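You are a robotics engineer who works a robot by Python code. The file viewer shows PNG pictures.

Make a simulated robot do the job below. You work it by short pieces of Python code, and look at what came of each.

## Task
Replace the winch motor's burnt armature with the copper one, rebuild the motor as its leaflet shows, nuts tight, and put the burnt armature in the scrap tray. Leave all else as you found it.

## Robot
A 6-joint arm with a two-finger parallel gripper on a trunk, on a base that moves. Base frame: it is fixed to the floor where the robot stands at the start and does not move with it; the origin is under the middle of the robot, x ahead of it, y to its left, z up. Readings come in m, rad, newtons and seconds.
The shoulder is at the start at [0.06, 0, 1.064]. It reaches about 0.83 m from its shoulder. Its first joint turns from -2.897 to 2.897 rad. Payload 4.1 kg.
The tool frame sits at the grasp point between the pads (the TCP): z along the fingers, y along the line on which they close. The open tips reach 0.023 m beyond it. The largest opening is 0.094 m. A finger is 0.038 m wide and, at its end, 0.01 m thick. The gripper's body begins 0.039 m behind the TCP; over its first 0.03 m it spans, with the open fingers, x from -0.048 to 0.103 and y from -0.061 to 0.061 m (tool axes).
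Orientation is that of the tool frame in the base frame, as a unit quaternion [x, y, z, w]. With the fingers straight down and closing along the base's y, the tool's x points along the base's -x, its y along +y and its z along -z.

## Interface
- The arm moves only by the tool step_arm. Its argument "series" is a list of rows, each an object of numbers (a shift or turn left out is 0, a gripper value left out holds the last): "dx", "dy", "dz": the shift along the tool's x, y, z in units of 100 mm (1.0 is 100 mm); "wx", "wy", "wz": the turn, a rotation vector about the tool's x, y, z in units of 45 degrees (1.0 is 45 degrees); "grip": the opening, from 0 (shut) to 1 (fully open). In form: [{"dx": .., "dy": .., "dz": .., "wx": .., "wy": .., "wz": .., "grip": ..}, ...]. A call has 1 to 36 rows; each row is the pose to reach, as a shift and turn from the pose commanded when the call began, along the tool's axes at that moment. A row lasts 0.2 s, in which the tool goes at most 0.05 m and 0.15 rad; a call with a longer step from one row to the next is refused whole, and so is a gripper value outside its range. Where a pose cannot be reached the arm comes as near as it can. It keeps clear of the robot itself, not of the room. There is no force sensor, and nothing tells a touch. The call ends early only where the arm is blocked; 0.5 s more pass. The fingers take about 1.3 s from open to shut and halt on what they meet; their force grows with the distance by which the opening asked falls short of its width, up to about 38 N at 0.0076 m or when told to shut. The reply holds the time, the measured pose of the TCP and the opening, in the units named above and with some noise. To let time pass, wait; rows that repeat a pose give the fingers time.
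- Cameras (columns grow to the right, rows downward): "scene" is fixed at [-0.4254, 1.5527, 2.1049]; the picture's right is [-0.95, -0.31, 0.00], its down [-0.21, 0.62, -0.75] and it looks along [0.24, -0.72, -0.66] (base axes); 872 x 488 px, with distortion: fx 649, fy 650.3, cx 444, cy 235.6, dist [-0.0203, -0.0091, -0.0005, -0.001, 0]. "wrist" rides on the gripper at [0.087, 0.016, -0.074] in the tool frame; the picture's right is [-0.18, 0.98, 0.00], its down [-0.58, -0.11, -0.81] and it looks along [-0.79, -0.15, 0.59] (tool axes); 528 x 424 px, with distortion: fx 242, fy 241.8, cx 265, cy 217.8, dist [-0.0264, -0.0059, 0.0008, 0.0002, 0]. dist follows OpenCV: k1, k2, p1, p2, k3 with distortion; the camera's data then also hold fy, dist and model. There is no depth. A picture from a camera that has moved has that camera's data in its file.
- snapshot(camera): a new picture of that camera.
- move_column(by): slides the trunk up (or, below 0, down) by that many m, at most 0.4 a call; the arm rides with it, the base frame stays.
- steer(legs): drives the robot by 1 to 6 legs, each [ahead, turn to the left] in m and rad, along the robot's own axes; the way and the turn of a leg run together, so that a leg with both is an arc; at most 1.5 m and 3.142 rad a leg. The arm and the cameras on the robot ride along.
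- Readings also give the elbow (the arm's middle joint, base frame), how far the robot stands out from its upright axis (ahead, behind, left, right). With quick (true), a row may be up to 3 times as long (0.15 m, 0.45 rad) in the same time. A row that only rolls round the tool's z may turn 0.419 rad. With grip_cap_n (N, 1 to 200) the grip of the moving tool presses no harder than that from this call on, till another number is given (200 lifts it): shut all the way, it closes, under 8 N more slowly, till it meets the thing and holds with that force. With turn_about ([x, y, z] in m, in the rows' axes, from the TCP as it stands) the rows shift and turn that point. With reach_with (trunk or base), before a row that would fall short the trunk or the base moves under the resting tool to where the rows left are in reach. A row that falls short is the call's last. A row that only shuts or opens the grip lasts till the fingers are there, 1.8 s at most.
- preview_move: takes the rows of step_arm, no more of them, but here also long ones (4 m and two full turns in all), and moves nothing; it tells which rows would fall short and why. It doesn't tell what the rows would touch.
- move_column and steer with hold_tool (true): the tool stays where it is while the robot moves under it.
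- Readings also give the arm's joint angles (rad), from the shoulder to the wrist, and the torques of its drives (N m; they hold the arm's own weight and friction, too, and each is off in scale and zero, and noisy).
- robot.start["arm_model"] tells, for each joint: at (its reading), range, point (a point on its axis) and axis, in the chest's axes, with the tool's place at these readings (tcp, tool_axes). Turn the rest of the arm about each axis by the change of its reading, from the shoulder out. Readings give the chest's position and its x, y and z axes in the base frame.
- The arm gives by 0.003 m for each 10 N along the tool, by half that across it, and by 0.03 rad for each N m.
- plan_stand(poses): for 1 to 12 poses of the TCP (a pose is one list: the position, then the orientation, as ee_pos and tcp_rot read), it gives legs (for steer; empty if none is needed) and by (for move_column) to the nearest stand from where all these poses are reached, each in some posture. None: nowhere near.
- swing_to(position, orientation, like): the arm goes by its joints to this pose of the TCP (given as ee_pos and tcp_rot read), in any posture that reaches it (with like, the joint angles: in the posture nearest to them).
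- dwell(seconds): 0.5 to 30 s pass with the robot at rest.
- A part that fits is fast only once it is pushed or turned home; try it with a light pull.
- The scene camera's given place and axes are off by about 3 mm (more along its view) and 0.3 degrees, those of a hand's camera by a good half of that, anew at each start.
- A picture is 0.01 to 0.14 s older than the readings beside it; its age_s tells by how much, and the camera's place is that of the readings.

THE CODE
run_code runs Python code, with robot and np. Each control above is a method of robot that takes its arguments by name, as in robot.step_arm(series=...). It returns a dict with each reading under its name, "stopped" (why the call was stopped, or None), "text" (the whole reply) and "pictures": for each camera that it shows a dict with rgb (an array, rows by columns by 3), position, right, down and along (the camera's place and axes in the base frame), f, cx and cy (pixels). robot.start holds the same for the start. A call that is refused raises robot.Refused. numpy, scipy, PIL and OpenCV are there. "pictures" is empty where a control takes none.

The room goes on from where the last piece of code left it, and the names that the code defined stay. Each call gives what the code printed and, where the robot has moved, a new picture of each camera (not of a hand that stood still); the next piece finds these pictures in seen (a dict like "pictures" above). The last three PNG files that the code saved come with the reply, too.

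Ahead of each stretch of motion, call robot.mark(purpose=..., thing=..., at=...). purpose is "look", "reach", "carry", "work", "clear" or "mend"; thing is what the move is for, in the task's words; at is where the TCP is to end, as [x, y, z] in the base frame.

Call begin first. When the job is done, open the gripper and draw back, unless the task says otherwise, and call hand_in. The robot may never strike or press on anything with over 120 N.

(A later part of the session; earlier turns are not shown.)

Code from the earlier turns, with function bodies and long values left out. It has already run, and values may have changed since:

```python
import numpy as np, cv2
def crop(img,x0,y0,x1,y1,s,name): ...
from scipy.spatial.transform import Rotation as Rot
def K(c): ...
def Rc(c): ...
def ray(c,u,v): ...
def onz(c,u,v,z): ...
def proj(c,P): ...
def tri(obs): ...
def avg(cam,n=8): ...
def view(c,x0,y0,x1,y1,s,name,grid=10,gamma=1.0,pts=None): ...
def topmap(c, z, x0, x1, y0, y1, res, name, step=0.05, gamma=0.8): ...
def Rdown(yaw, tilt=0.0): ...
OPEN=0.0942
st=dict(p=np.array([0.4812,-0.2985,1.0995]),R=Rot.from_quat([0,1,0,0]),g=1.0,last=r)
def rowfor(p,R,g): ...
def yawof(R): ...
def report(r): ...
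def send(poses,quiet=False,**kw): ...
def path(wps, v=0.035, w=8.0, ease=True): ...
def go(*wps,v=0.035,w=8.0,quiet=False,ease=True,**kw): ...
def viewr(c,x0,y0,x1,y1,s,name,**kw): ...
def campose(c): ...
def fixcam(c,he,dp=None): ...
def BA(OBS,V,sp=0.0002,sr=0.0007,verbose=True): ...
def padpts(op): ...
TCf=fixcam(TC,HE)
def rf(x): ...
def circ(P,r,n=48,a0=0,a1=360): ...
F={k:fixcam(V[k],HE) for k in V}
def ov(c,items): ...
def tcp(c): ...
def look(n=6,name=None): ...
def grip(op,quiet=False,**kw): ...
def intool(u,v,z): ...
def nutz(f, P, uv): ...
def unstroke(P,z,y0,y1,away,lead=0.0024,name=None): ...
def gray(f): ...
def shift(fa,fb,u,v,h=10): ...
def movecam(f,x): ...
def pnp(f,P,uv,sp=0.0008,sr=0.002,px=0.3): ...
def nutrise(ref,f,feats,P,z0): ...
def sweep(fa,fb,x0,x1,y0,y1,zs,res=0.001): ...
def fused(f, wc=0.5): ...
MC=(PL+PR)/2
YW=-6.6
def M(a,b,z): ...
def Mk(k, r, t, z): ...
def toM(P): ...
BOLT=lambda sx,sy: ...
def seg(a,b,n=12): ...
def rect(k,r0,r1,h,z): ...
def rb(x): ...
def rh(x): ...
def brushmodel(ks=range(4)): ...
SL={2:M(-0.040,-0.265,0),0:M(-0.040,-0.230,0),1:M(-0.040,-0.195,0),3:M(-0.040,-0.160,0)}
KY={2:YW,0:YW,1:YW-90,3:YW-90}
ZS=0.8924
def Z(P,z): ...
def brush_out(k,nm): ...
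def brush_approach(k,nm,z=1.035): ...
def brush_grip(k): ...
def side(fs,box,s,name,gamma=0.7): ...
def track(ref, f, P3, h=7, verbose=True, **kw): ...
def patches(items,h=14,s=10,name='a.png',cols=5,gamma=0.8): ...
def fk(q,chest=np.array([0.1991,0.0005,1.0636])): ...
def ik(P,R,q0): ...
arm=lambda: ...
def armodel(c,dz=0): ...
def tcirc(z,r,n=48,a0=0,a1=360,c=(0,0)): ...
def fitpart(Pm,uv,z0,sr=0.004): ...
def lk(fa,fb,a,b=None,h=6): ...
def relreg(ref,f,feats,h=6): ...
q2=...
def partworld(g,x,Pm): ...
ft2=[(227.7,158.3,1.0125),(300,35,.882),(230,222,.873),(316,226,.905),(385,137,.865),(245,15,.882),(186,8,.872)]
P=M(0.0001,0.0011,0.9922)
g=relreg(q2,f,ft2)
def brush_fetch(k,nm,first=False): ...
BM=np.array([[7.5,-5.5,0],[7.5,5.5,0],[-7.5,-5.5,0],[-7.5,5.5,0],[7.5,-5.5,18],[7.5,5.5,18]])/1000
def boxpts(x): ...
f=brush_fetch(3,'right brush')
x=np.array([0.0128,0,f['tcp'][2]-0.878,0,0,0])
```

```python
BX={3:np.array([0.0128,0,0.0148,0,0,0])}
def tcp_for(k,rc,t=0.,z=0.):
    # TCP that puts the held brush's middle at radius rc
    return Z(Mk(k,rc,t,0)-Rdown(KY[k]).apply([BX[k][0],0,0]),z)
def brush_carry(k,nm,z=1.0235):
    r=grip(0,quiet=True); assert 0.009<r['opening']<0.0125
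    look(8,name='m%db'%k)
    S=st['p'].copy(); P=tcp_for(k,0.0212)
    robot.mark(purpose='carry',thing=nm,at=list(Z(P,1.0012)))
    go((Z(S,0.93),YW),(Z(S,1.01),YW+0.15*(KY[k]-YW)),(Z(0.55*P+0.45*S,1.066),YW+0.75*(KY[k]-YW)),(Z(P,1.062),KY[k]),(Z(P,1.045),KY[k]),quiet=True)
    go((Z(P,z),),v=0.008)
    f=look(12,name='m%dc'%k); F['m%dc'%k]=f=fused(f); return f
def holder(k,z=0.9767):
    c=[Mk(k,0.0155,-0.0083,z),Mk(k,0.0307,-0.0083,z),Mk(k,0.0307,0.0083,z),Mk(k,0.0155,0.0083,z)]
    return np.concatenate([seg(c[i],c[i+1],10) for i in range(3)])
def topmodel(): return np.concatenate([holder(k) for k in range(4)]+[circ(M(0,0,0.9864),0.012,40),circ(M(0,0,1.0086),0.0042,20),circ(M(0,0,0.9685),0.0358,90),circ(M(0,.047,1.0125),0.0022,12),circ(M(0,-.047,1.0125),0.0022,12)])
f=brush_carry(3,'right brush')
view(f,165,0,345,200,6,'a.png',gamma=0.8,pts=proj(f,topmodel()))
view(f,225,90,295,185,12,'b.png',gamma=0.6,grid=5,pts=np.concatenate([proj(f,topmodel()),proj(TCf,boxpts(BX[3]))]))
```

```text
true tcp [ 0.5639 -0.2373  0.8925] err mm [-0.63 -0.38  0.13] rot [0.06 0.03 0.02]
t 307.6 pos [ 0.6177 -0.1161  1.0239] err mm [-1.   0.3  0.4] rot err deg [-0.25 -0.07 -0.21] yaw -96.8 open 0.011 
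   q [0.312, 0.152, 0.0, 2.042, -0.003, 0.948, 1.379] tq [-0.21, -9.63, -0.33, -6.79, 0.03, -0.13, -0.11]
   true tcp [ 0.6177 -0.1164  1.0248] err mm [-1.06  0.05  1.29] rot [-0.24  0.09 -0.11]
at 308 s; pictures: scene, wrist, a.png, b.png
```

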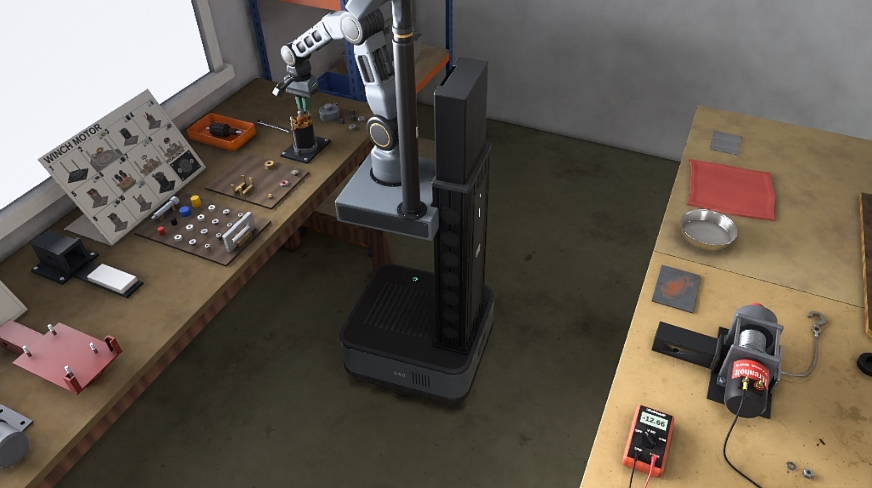

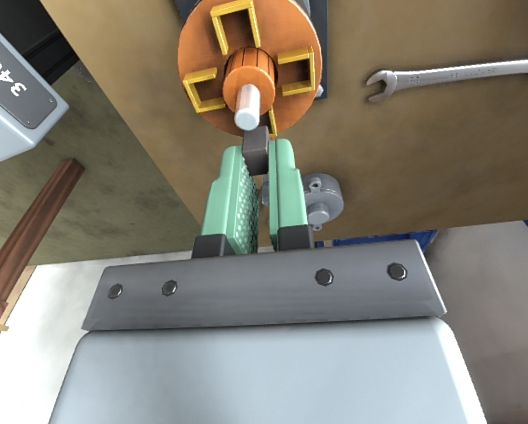

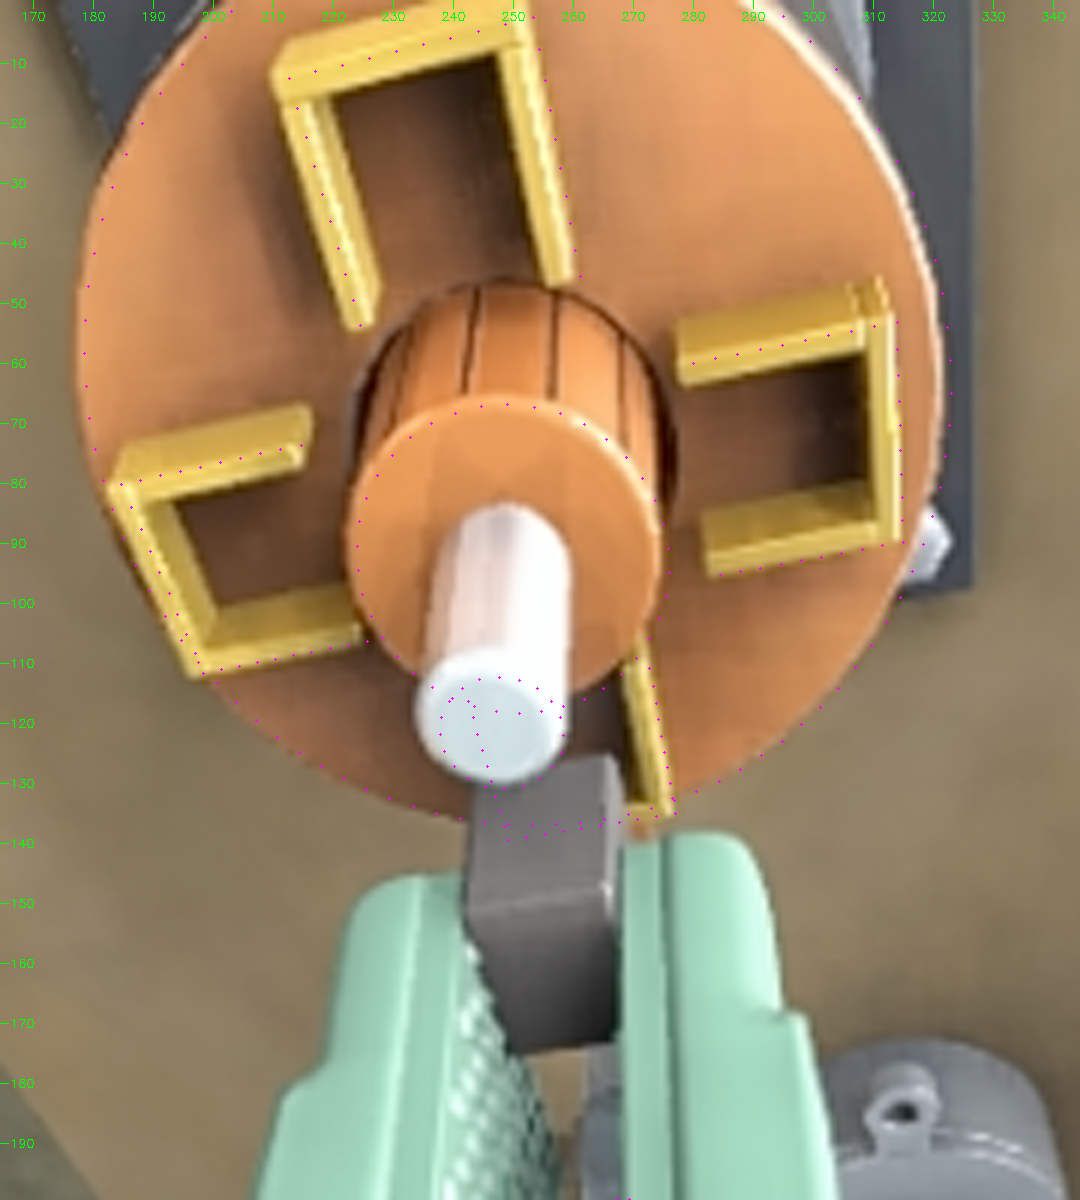

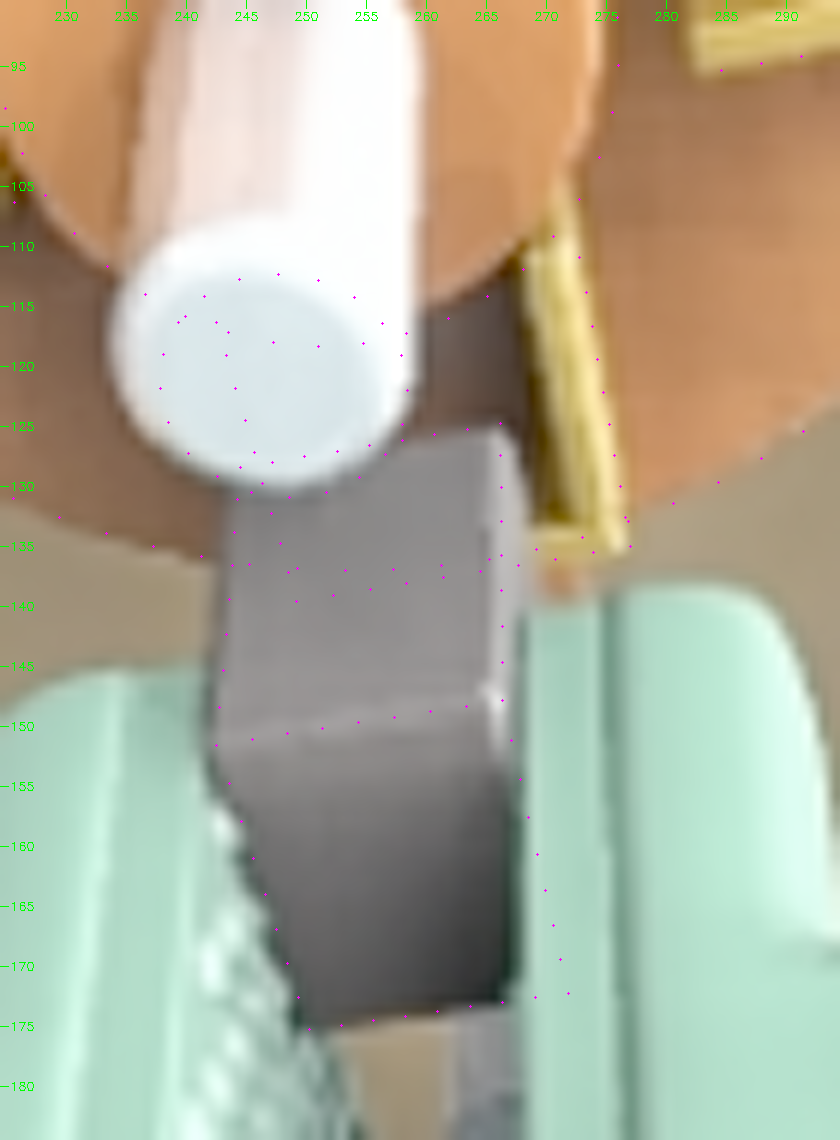

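```python
def HC(k,s): return Mk(k,0.0307,s*0.0084,0.9767)
def brush_err(k,g):
    b=g['tcp']+g['R'].apply(BX[k][:3]+[0,0,0.018]); m=toM(b); a=k*np.pi/2
    rc=m[0]*np.cos(a)+m[1]*np.sin(a); t=-m[0]*np.sin(a)+m[1]*np.cos(a)
    print('   brush foot: r %.2f t %.2f z %.1f'%(rc*1000,t*1000,m[2]*1000),'yaw err',round(yawof(g['R'])-KY[k],2)); return rc,t,m[2]
def regholders(f,obs):
    g=pnp(f,[HC(k,s) for k,s,u,v in obs],[(u,v) for k,s,u,v in obs],px=0.5); print('   res',g['res'].round(1).tolist(),'tcp-cmd',((g['tcp']-st['p'])*1000).round(2)); return g
g=regholders(F['m3c'],[(1,1,210.8,16.5),(1,-1,253.2,5.5),(2,-1,182.5,81.2),(2,1,196.3,112.5),(0,1,313.5,53),(0,-1,314.5,89.5),(3,1,276.8,135.3)])
F['m3c']=g; rc,t,z=brush_err(3,g)
print('commutator',toM(onz(g,248,91.5,0.9864))*1000,'shaft',toM(onz(g,246,121,1.0086))*1000)
```

```text
res [[0.4, -2.9], [-0.7, -2.2], [1.2, -0.2], [1.4, 0.2], [-0.4, 0.7], [-0.2, 1.3], [-0.2, 0.4]] tcp-cmd [-0.12  0.18  0.04]
   brush foot: r 21.20 t -0.11 z 990.7 yaw err -0.18
commutator [ -0.0871   1.972  986.4   ] shaft [  -0.234     0.9831 1008.6   ]
at 308 s; pictures: none, as the robot has not moved
```

```python
g=F['m3c']
view(g,200,0,270,62,16,'a.png',gamma=1.3,grid=5,pts=proj(g,topmodel()))
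view(g,175,60,235,120,16,'b.png',gamma=1.3,grid=5,pts=proj(g,topmodel()))
view(g,265,40,330,100,16,'c.png',gamma=1.3,grid=5,pts=proj(g,topmodel()))
```

```text
at 308 s; pictures: a.png, b.png, c.png
```

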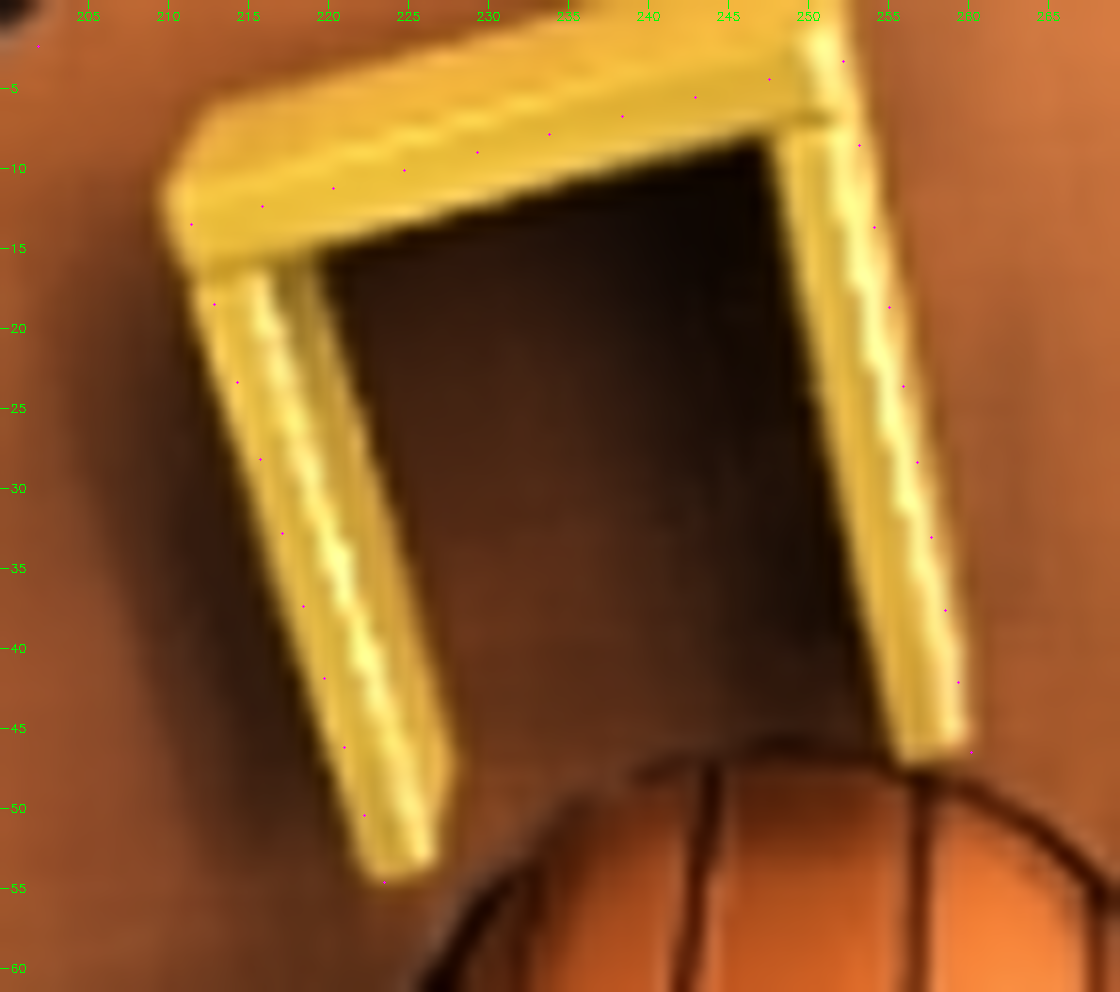

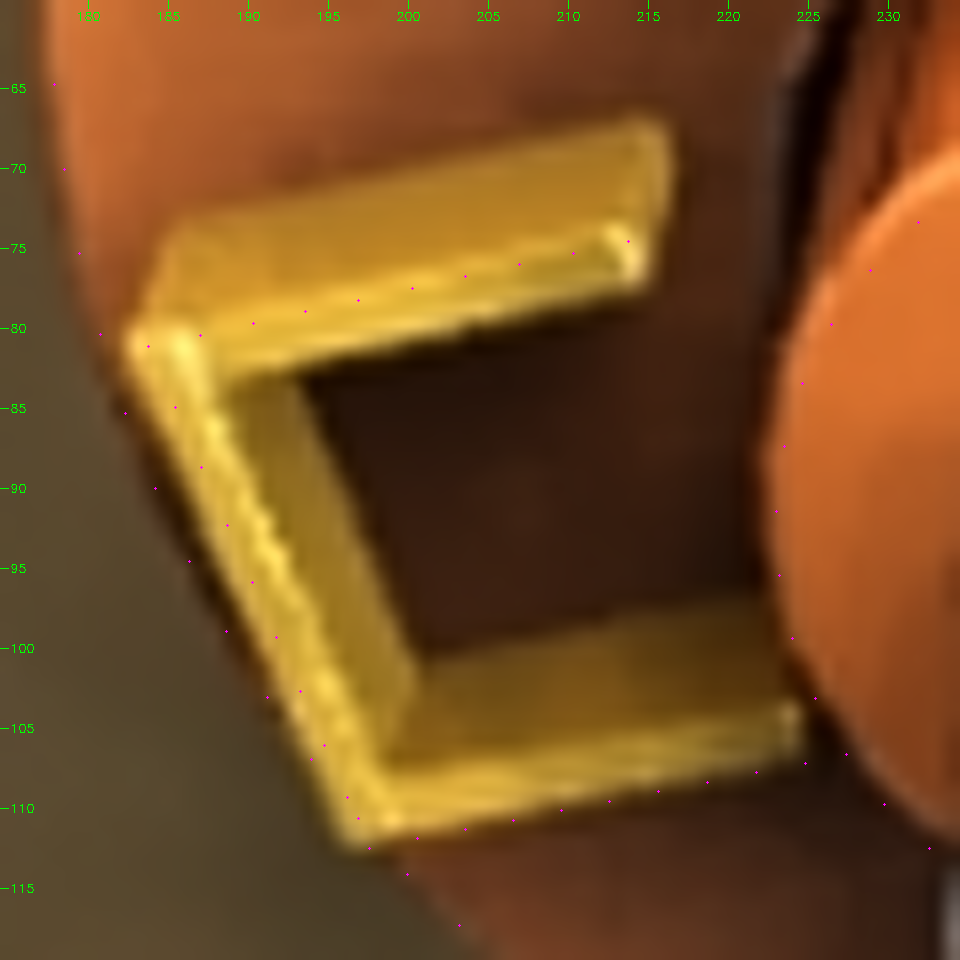

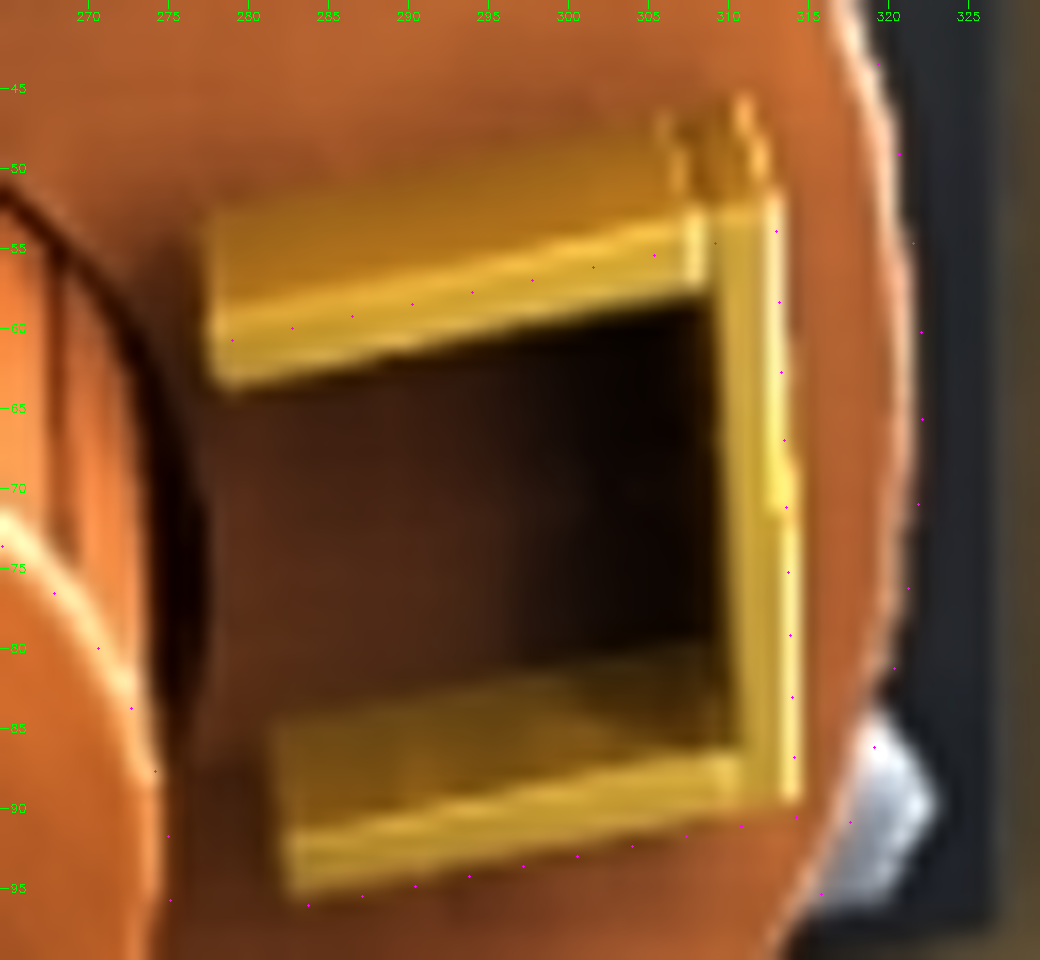

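```python
import inspect
f=F['m3c']
obs=[(1,1,209.8,11.5),(1,-1,252,1.5),(2,-1,182.3,80),(2,1,196,112.6),(0,1,313.3,52),(0,-1,314.6,89.7),(3,1,276.8,135.5)]
for k,s,u,v in obs: print(k,s,proj(f,HC(k,s)).round(1),(u,v))
view(f,130,0,390,260,4,'a.png',gamma=0.7)
view(f,130,0,390,260,4,'b.png',gamma=0.7,pts=proj(f,topmodel()))
```

```text
1 1 [[211.2  13.6]] (209.8, 11.5)
1 -1 [[252.5   3.3]] (252, 1.5)
2 -1 [[183.7  81. ]] (182.3, 80)
2 1 [[197.7 112.7]] (196, 112.6)
0 1 [[313.1  53.7]] (313.3, 52)
0 -1 [[314.3  90.8]] (314.6, 89.7)
3 1 [[276.6 135.7]] (276.8, 135.5)
at 308 s; pictures: a.png, b.png
```

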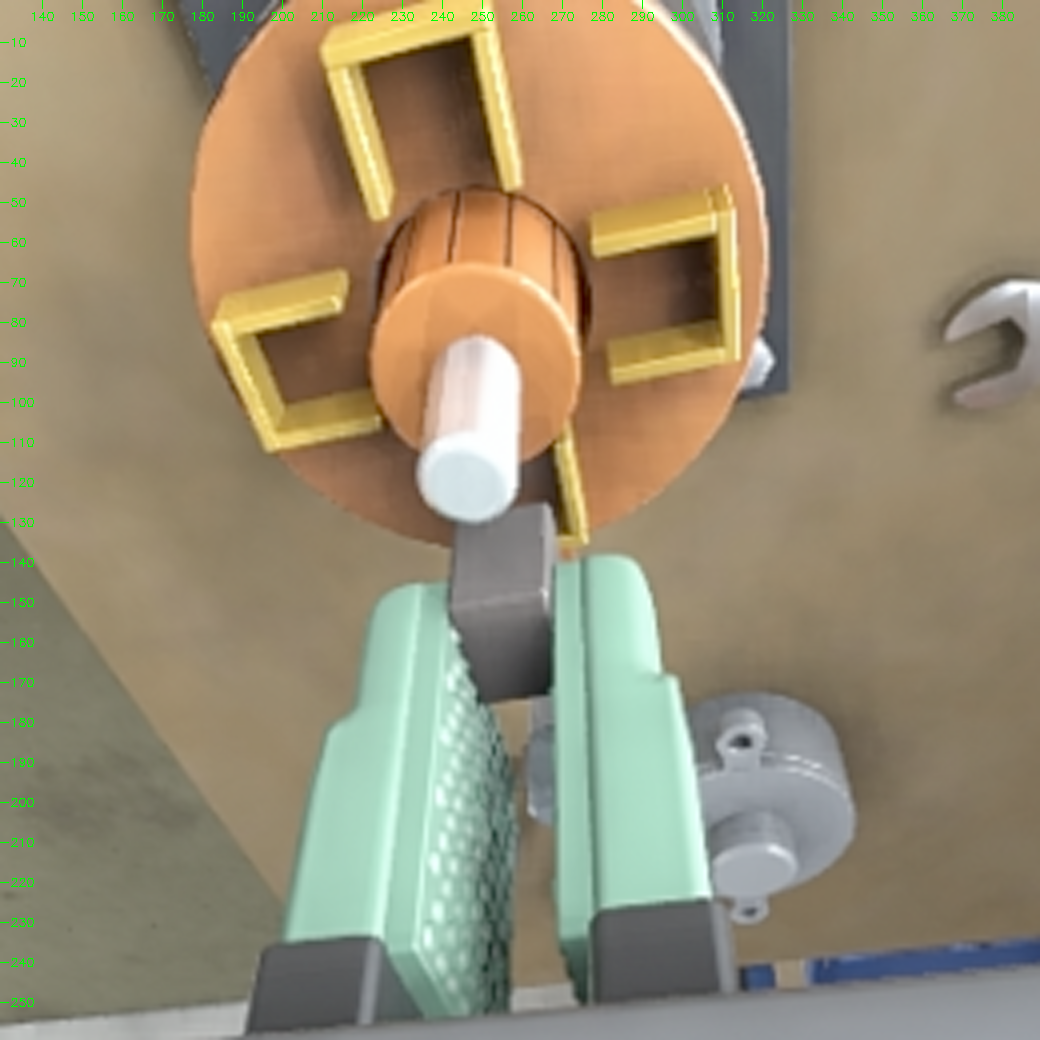

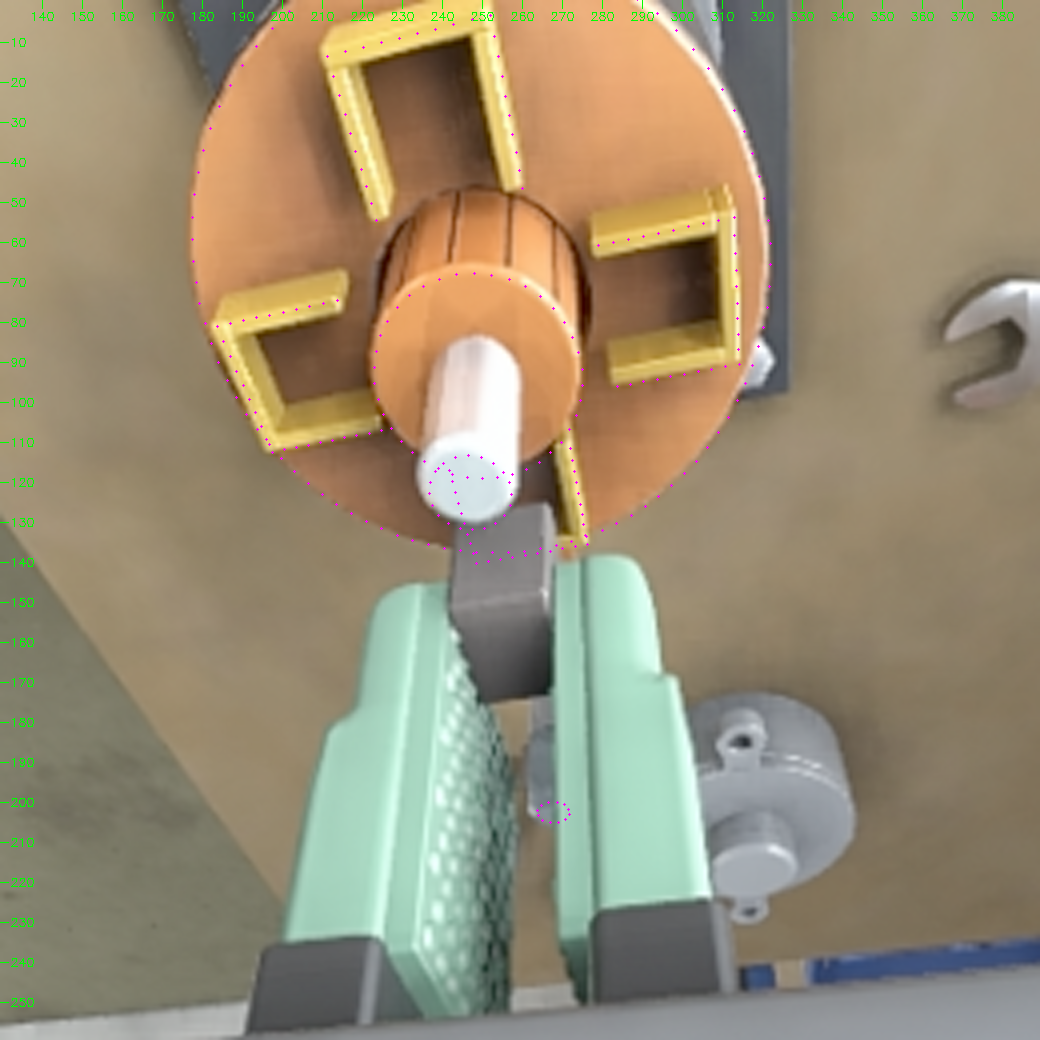

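```python
def HC(k,s): return Mk(k,0.0309,s*0.0085,0.9767)
g=regholders(f,obs); brush_err(3,g); F['m3cr']=g
print('comm top centre',toM(onz(g,248,91.5,0.9865))*1000,'shaft',toM(onz(g,246,121,1.0086))*1000)
pts=np.concatenate([proj(g,topmodel()),proj(TCf,boxpts(BX[3]))])
view(g,200,70,310,190,9,'a.png',gamma=0.7,pts=pts)
view(g,170,0,330,140,7,'b.png',gamma=0.7,pts=pts)
```

```text
res [[0.1, 0.1], [-0.1, -0.5], [-0.0, 0.0], [0.7, -0.3], [-0.0, 0.2], [-0.1, 0.3], [-0.3, -0.0]] tcp-cmd [-0.11 -0.4  -0.29]
   brush foot: r 21.78 t -0.02 z 990.3 yaw err -0.21
comm top centre [  0.0917   1.5885 986.5   ] shaft [  -0.0657    0.6006 1008.6   ]
at 308 s; pictures: a.png, b.png
```

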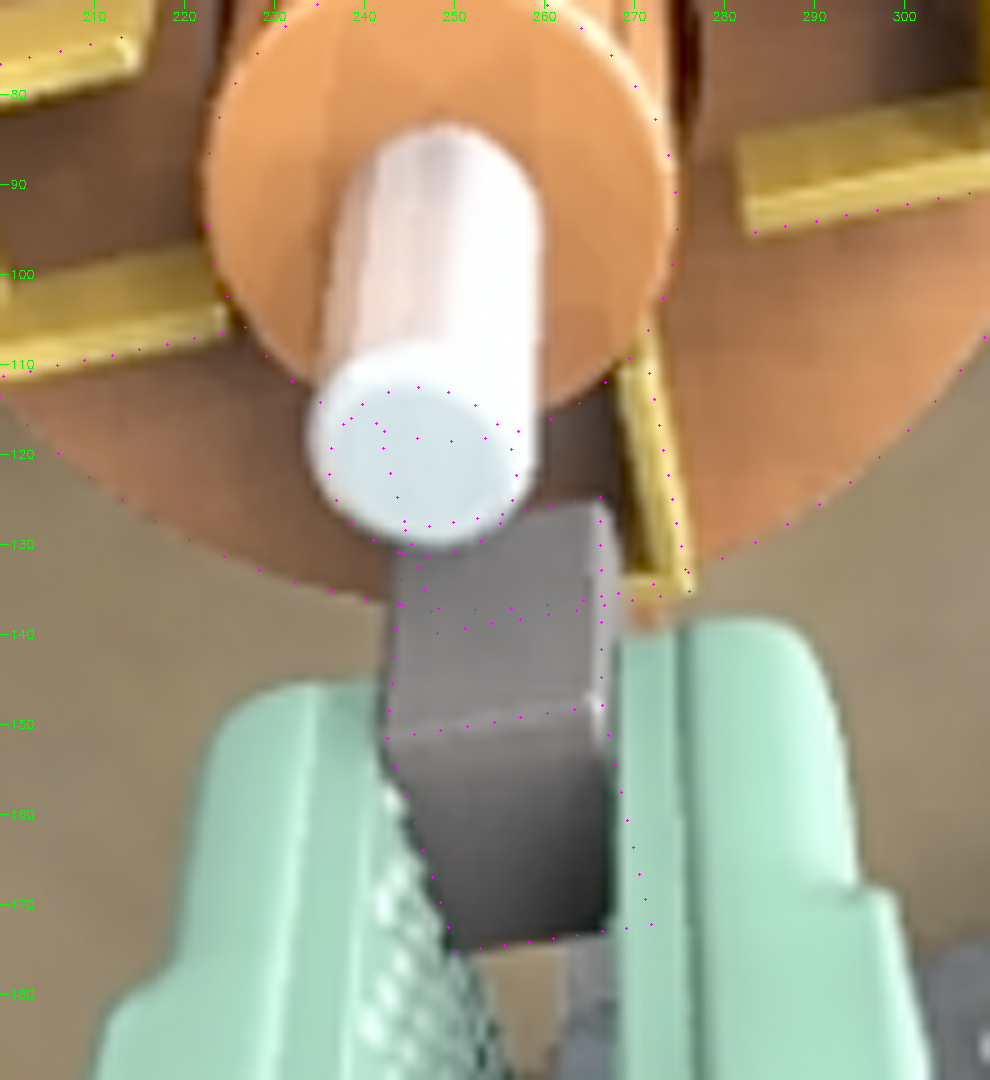

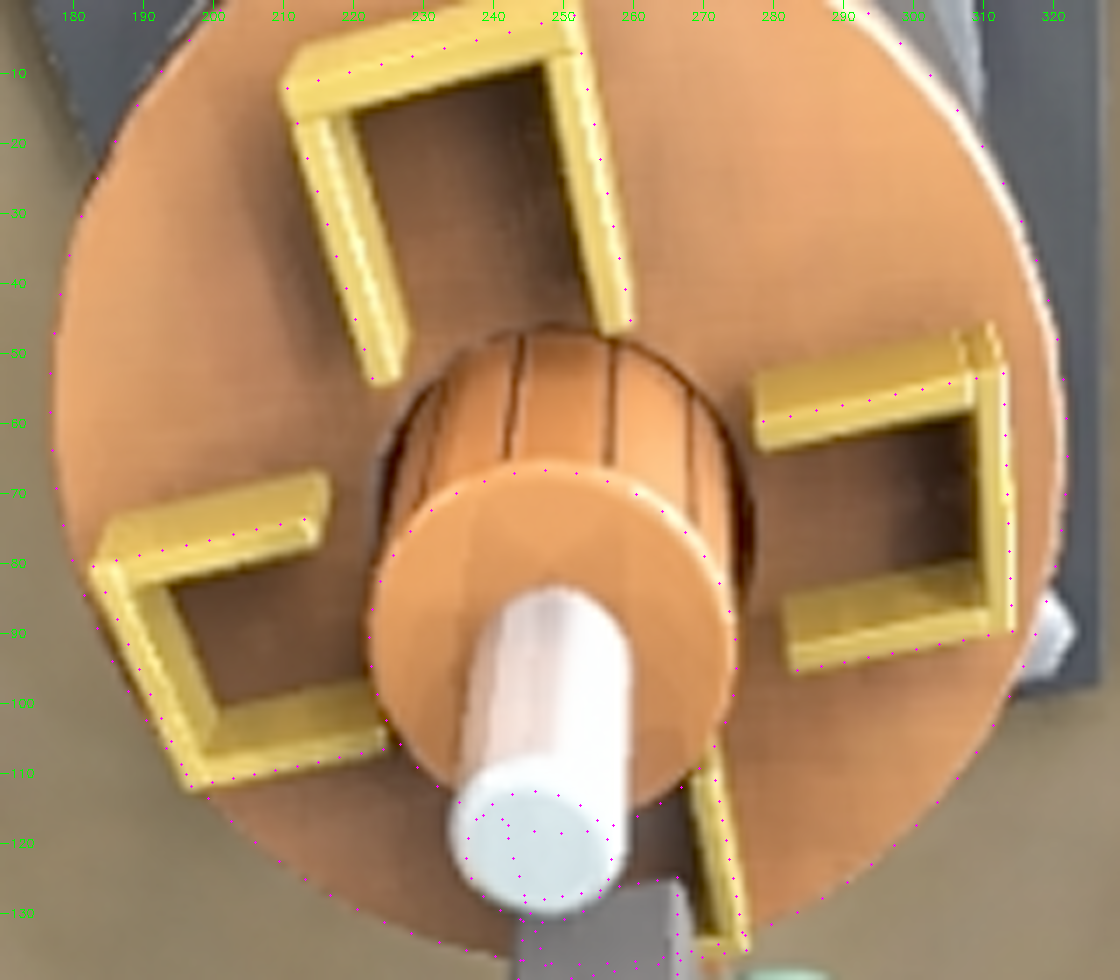

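```python
def brush_enter(k,g,nm,target=0.0204):
    rc,t,z=brush_err(k,g)
    d=Mk(k,target,0,0)-Mk(k,rc,t,0); P=st['p']+d
    robot.mark(purpose='carry',thing=nm,at=list(Z(P,1.0012)))
    go((Z(P-0.35*d,1.019),),(Z(P,1.0135),),(Z(P,1.0055),),v=0.004)
    f=look(10,name='m%dd'%k); F['m%dd'%k]=f=fused(f); return f
f=brush_enter(3,g,'right brush')
pts=proj(TCf,boxpts(BX[3]))
view(f,190,70,330,200,8,'a.png',gamma=0.7,pts=pts)
```

```text
brush foot: r 21.78 t -0.02 z 990.3 yaw err -0.21
t 309.0 pos [ 0.6177 -0.1149  1.0047] err mm [-1.2  0.1 -0.8] rot err deg [-0.16  0.01 -0.05] yaw -96.6 open 0.011 
   q [0.309, 0.18, 0.0, 2.066, -0.003, 0.895, 1.382] tq [0.48, -10.05, -0.45, -6.49, 0.08, -0.05, -0.15]
   true tcp [ 0.6186 -0.1146  1.0065] err mm [-0.32  0.4   0.97] rot [-0.2   0.15 -0.11]
at 309 s; pictures: scene, wrist, a.png
```

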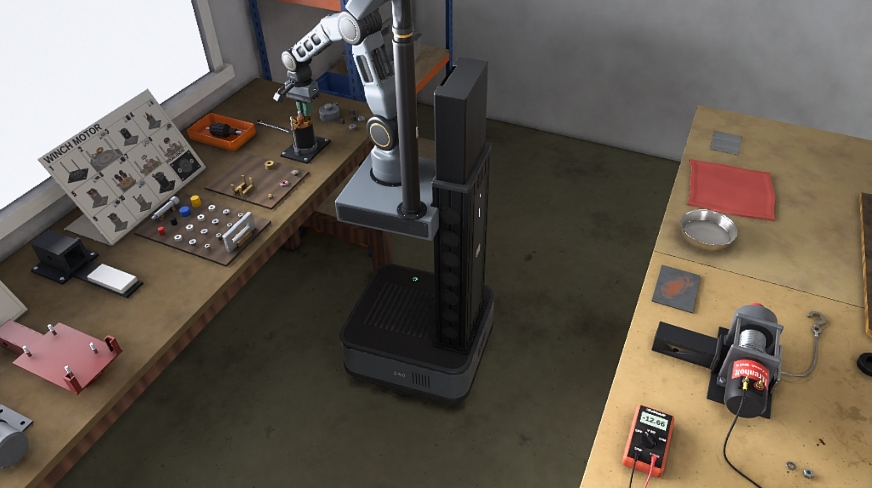

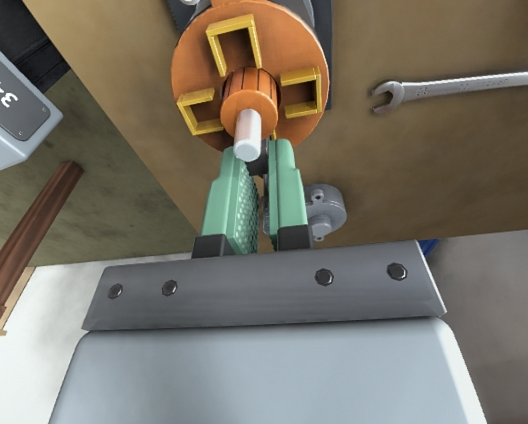

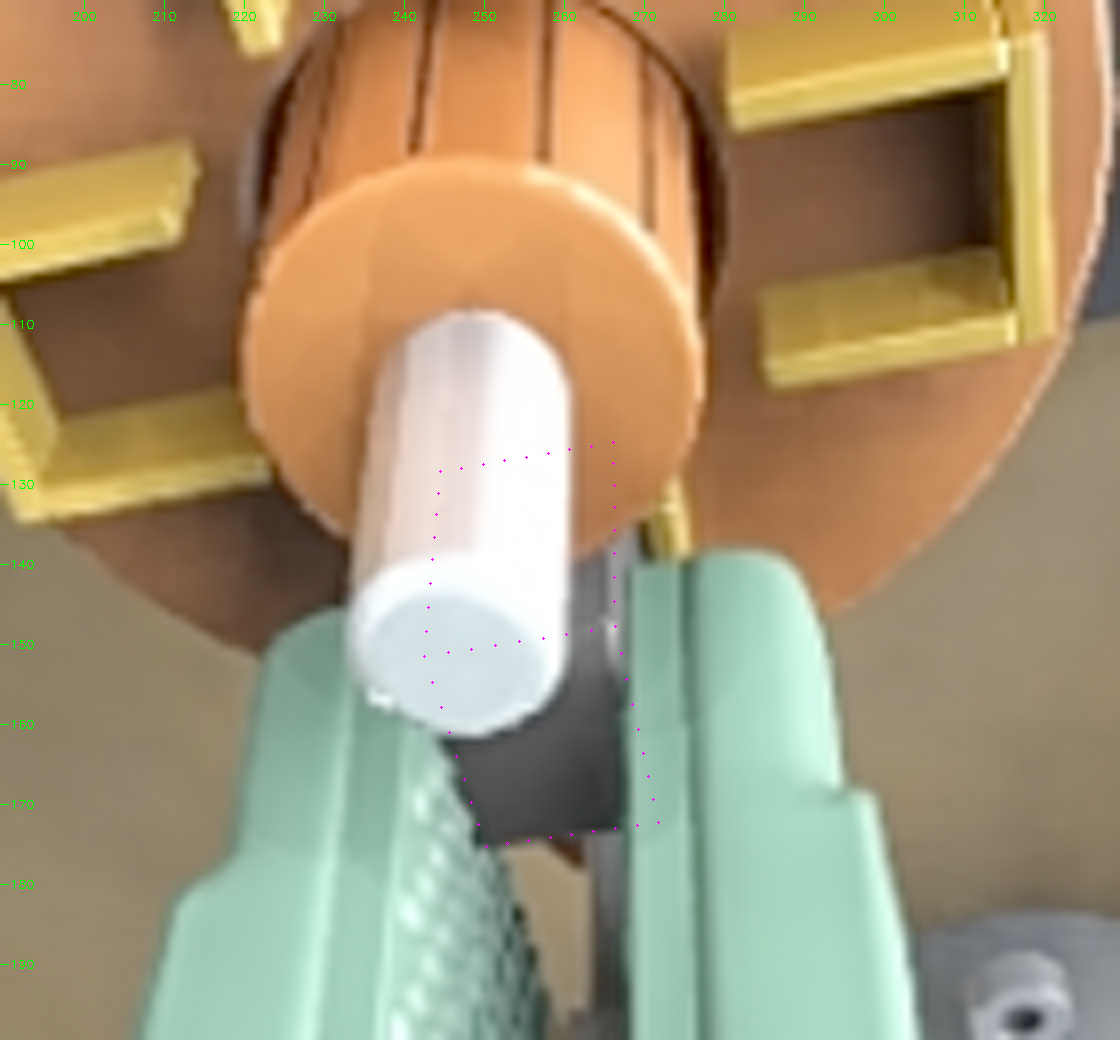

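```python
P=st['p'].copy()
robot.mark(purpose='work',thing='right brush',at=list(Z(P,0.998)))
go((Z(P,0.998),),v=0.003)
f=look(10,name='m3e')
side([F['k3b'],F['k3c'],f],(190,70,330,200),4,'a.png')
```

```text
t 310.0 pos [ 0.6189 -0.1159  1.001 ] err mm [-0.  -0.9  3. ] rot err deg [-0.26 -0.23 -0.05] yaw -96.6 open 0.011 
   q [0.311, 0.19, 0.0, 2.072, -0.003, 0.878, 1.381] tq [-1.07, -8.15, -0.5, -4.69, 0.23, 0.01, -0.12]
   true tcp [ 0.6197 -0.1167  1.0012] err mm [ 0.84 -1.64  3.25] rot [-0.31 -0.03 -0.1 ]
at 310 s; pictures: scene, wrist, a.png
```

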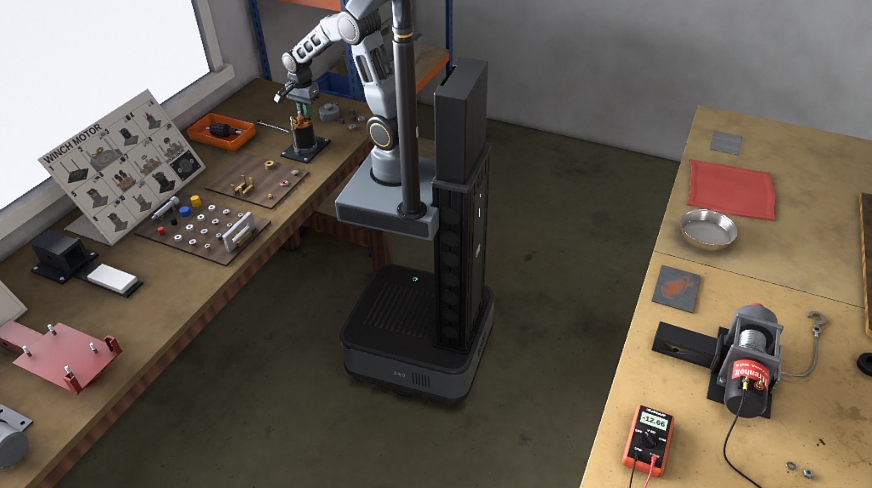

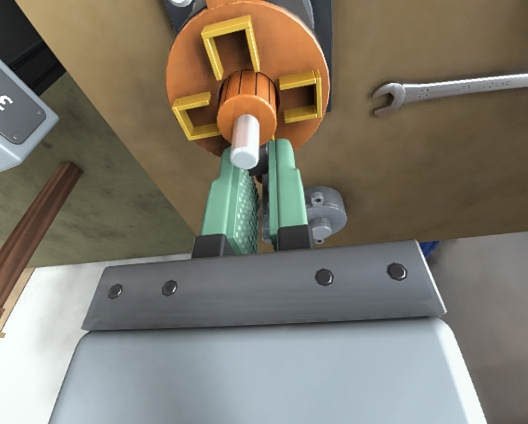

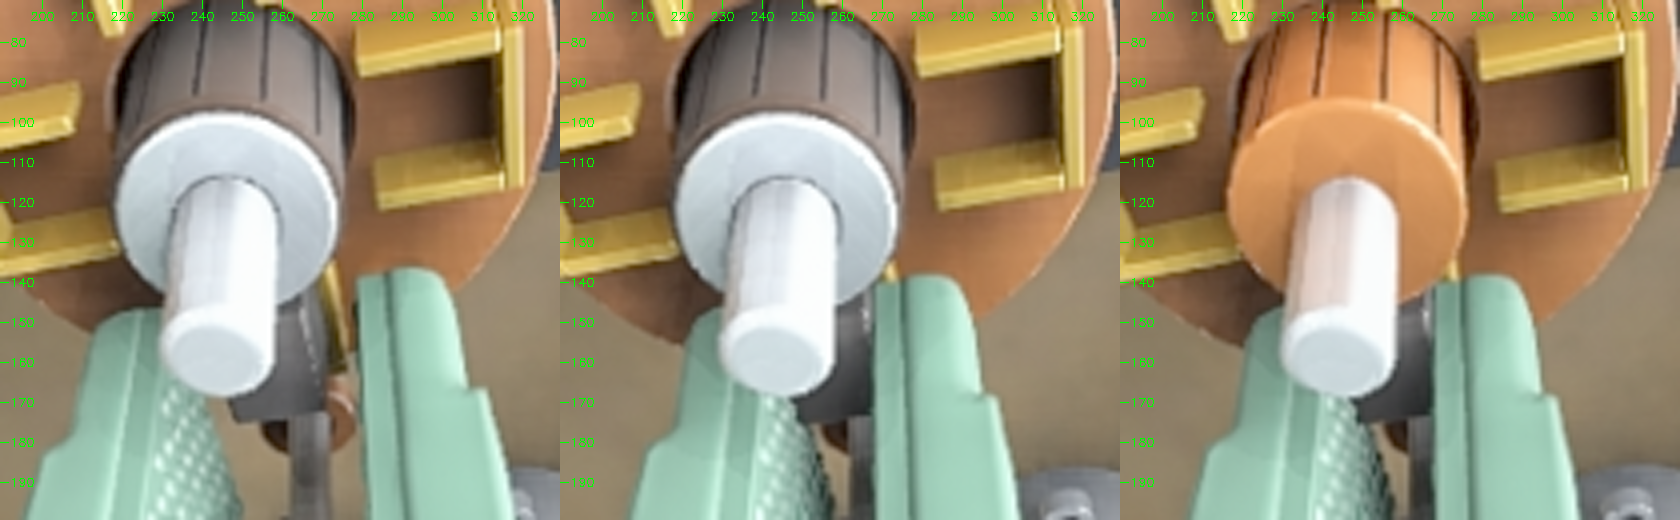

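```python
go((Z(P,1.0032),),v=0.003)
f=look(10,name='m3f')
side([F['m3d'],F['m3e'],f],(190,70,330,200),4,'a.png')
```

```text
t 310.7 pos [ 0.6185 -0.1153  1.0033] err mm [-0.4 -0.3  0.1] rot err deg [-0.16  0.01 -0.05] yaw -96.6 open 0.011 
   q [0.311, 0.185, 0.0, 2.066, -0.003, 0.888, 1.381] tq [0.16, -10.36, -0.36, -6.76, 0.04, 0.04, -0.13]
   true tcp [ 0.6182 -0.1156  1.0041] err mm [-0.72 -0.57  0.87] rot [-0.28  0.11 -0.15]
at 311 s; pictures: scene, wrist, a.png
```

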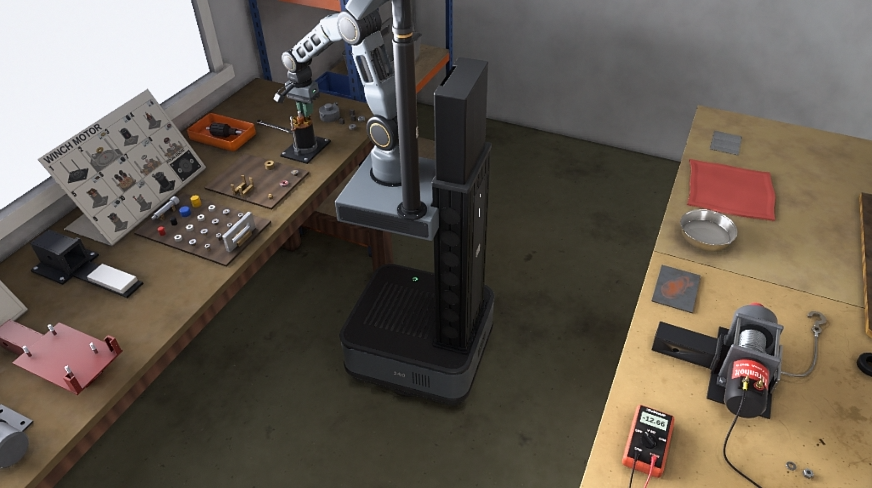

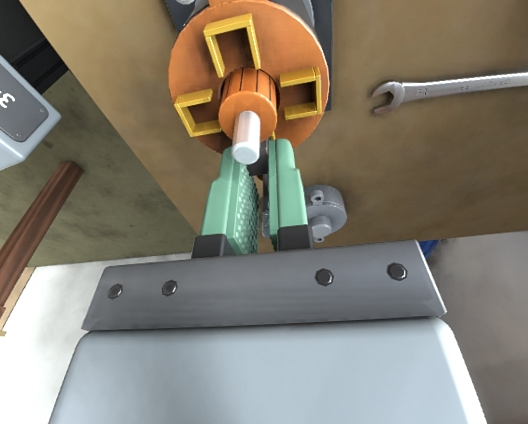

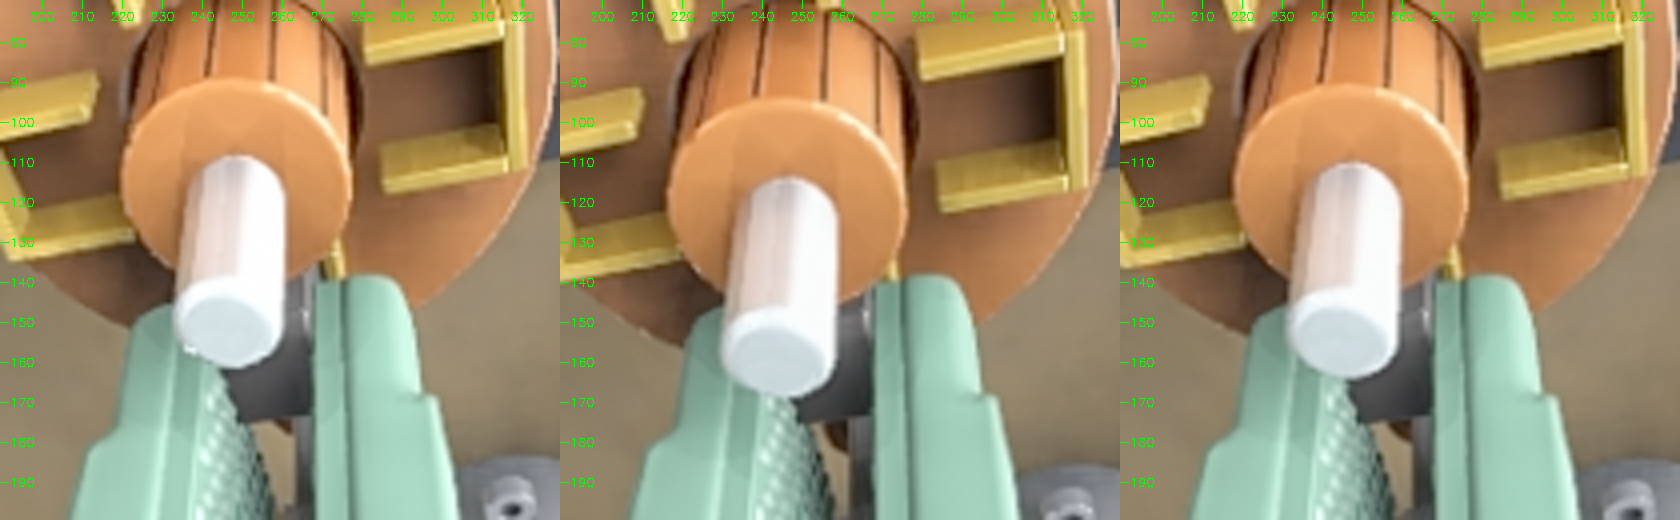

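```python
go((Z(P,1.0008),),v=0.003,quiet=True)
robot.mark(purpose='clear',thing='right brush',at=list(Z(P,1.045)))
grip(0.020,quiet=True)
f=look(8,name='m3g')
f=brush_fetch(1,'left brush')
BX[1]=np.array([-0.0128,0,0.0145,0,0,0])
view(f,200,110,330,260,7,'a.png',gamma=0.7,pts=proj(TCf,boxpts(BX[1])))
side([F['k3b'],F['m3g']],(190,70,330,200),5,'b.png')
```

```text
true tcp [ 0.6186 -0.1163  1.0015] err mm [-0.31 -1.24  0.68] rot [-0.23  0.09 -0.09]
t 316.9 pos [ 0.56   -0.2719  0.8921] err mm [-0.5 -0.2 -0.3] rot err deg [-0.23  0.01  0.18] yaw -6.4 open 0.0214 
   q [0.731, 0.494, 0.0, 2.026, -0.007, 0.62, -0.613] tq [0.08, -12.82, -0.39, -5.54, -0.03, -0.02, -0.11]
   true tcp [ 0.5607 -0.2706  0.8922] err mm [ 0.22  1.17 -0.18] rot [-0.28  0.15 -0.02]
at 317 s; pictures: scene, wrist, a.png, b.png
```

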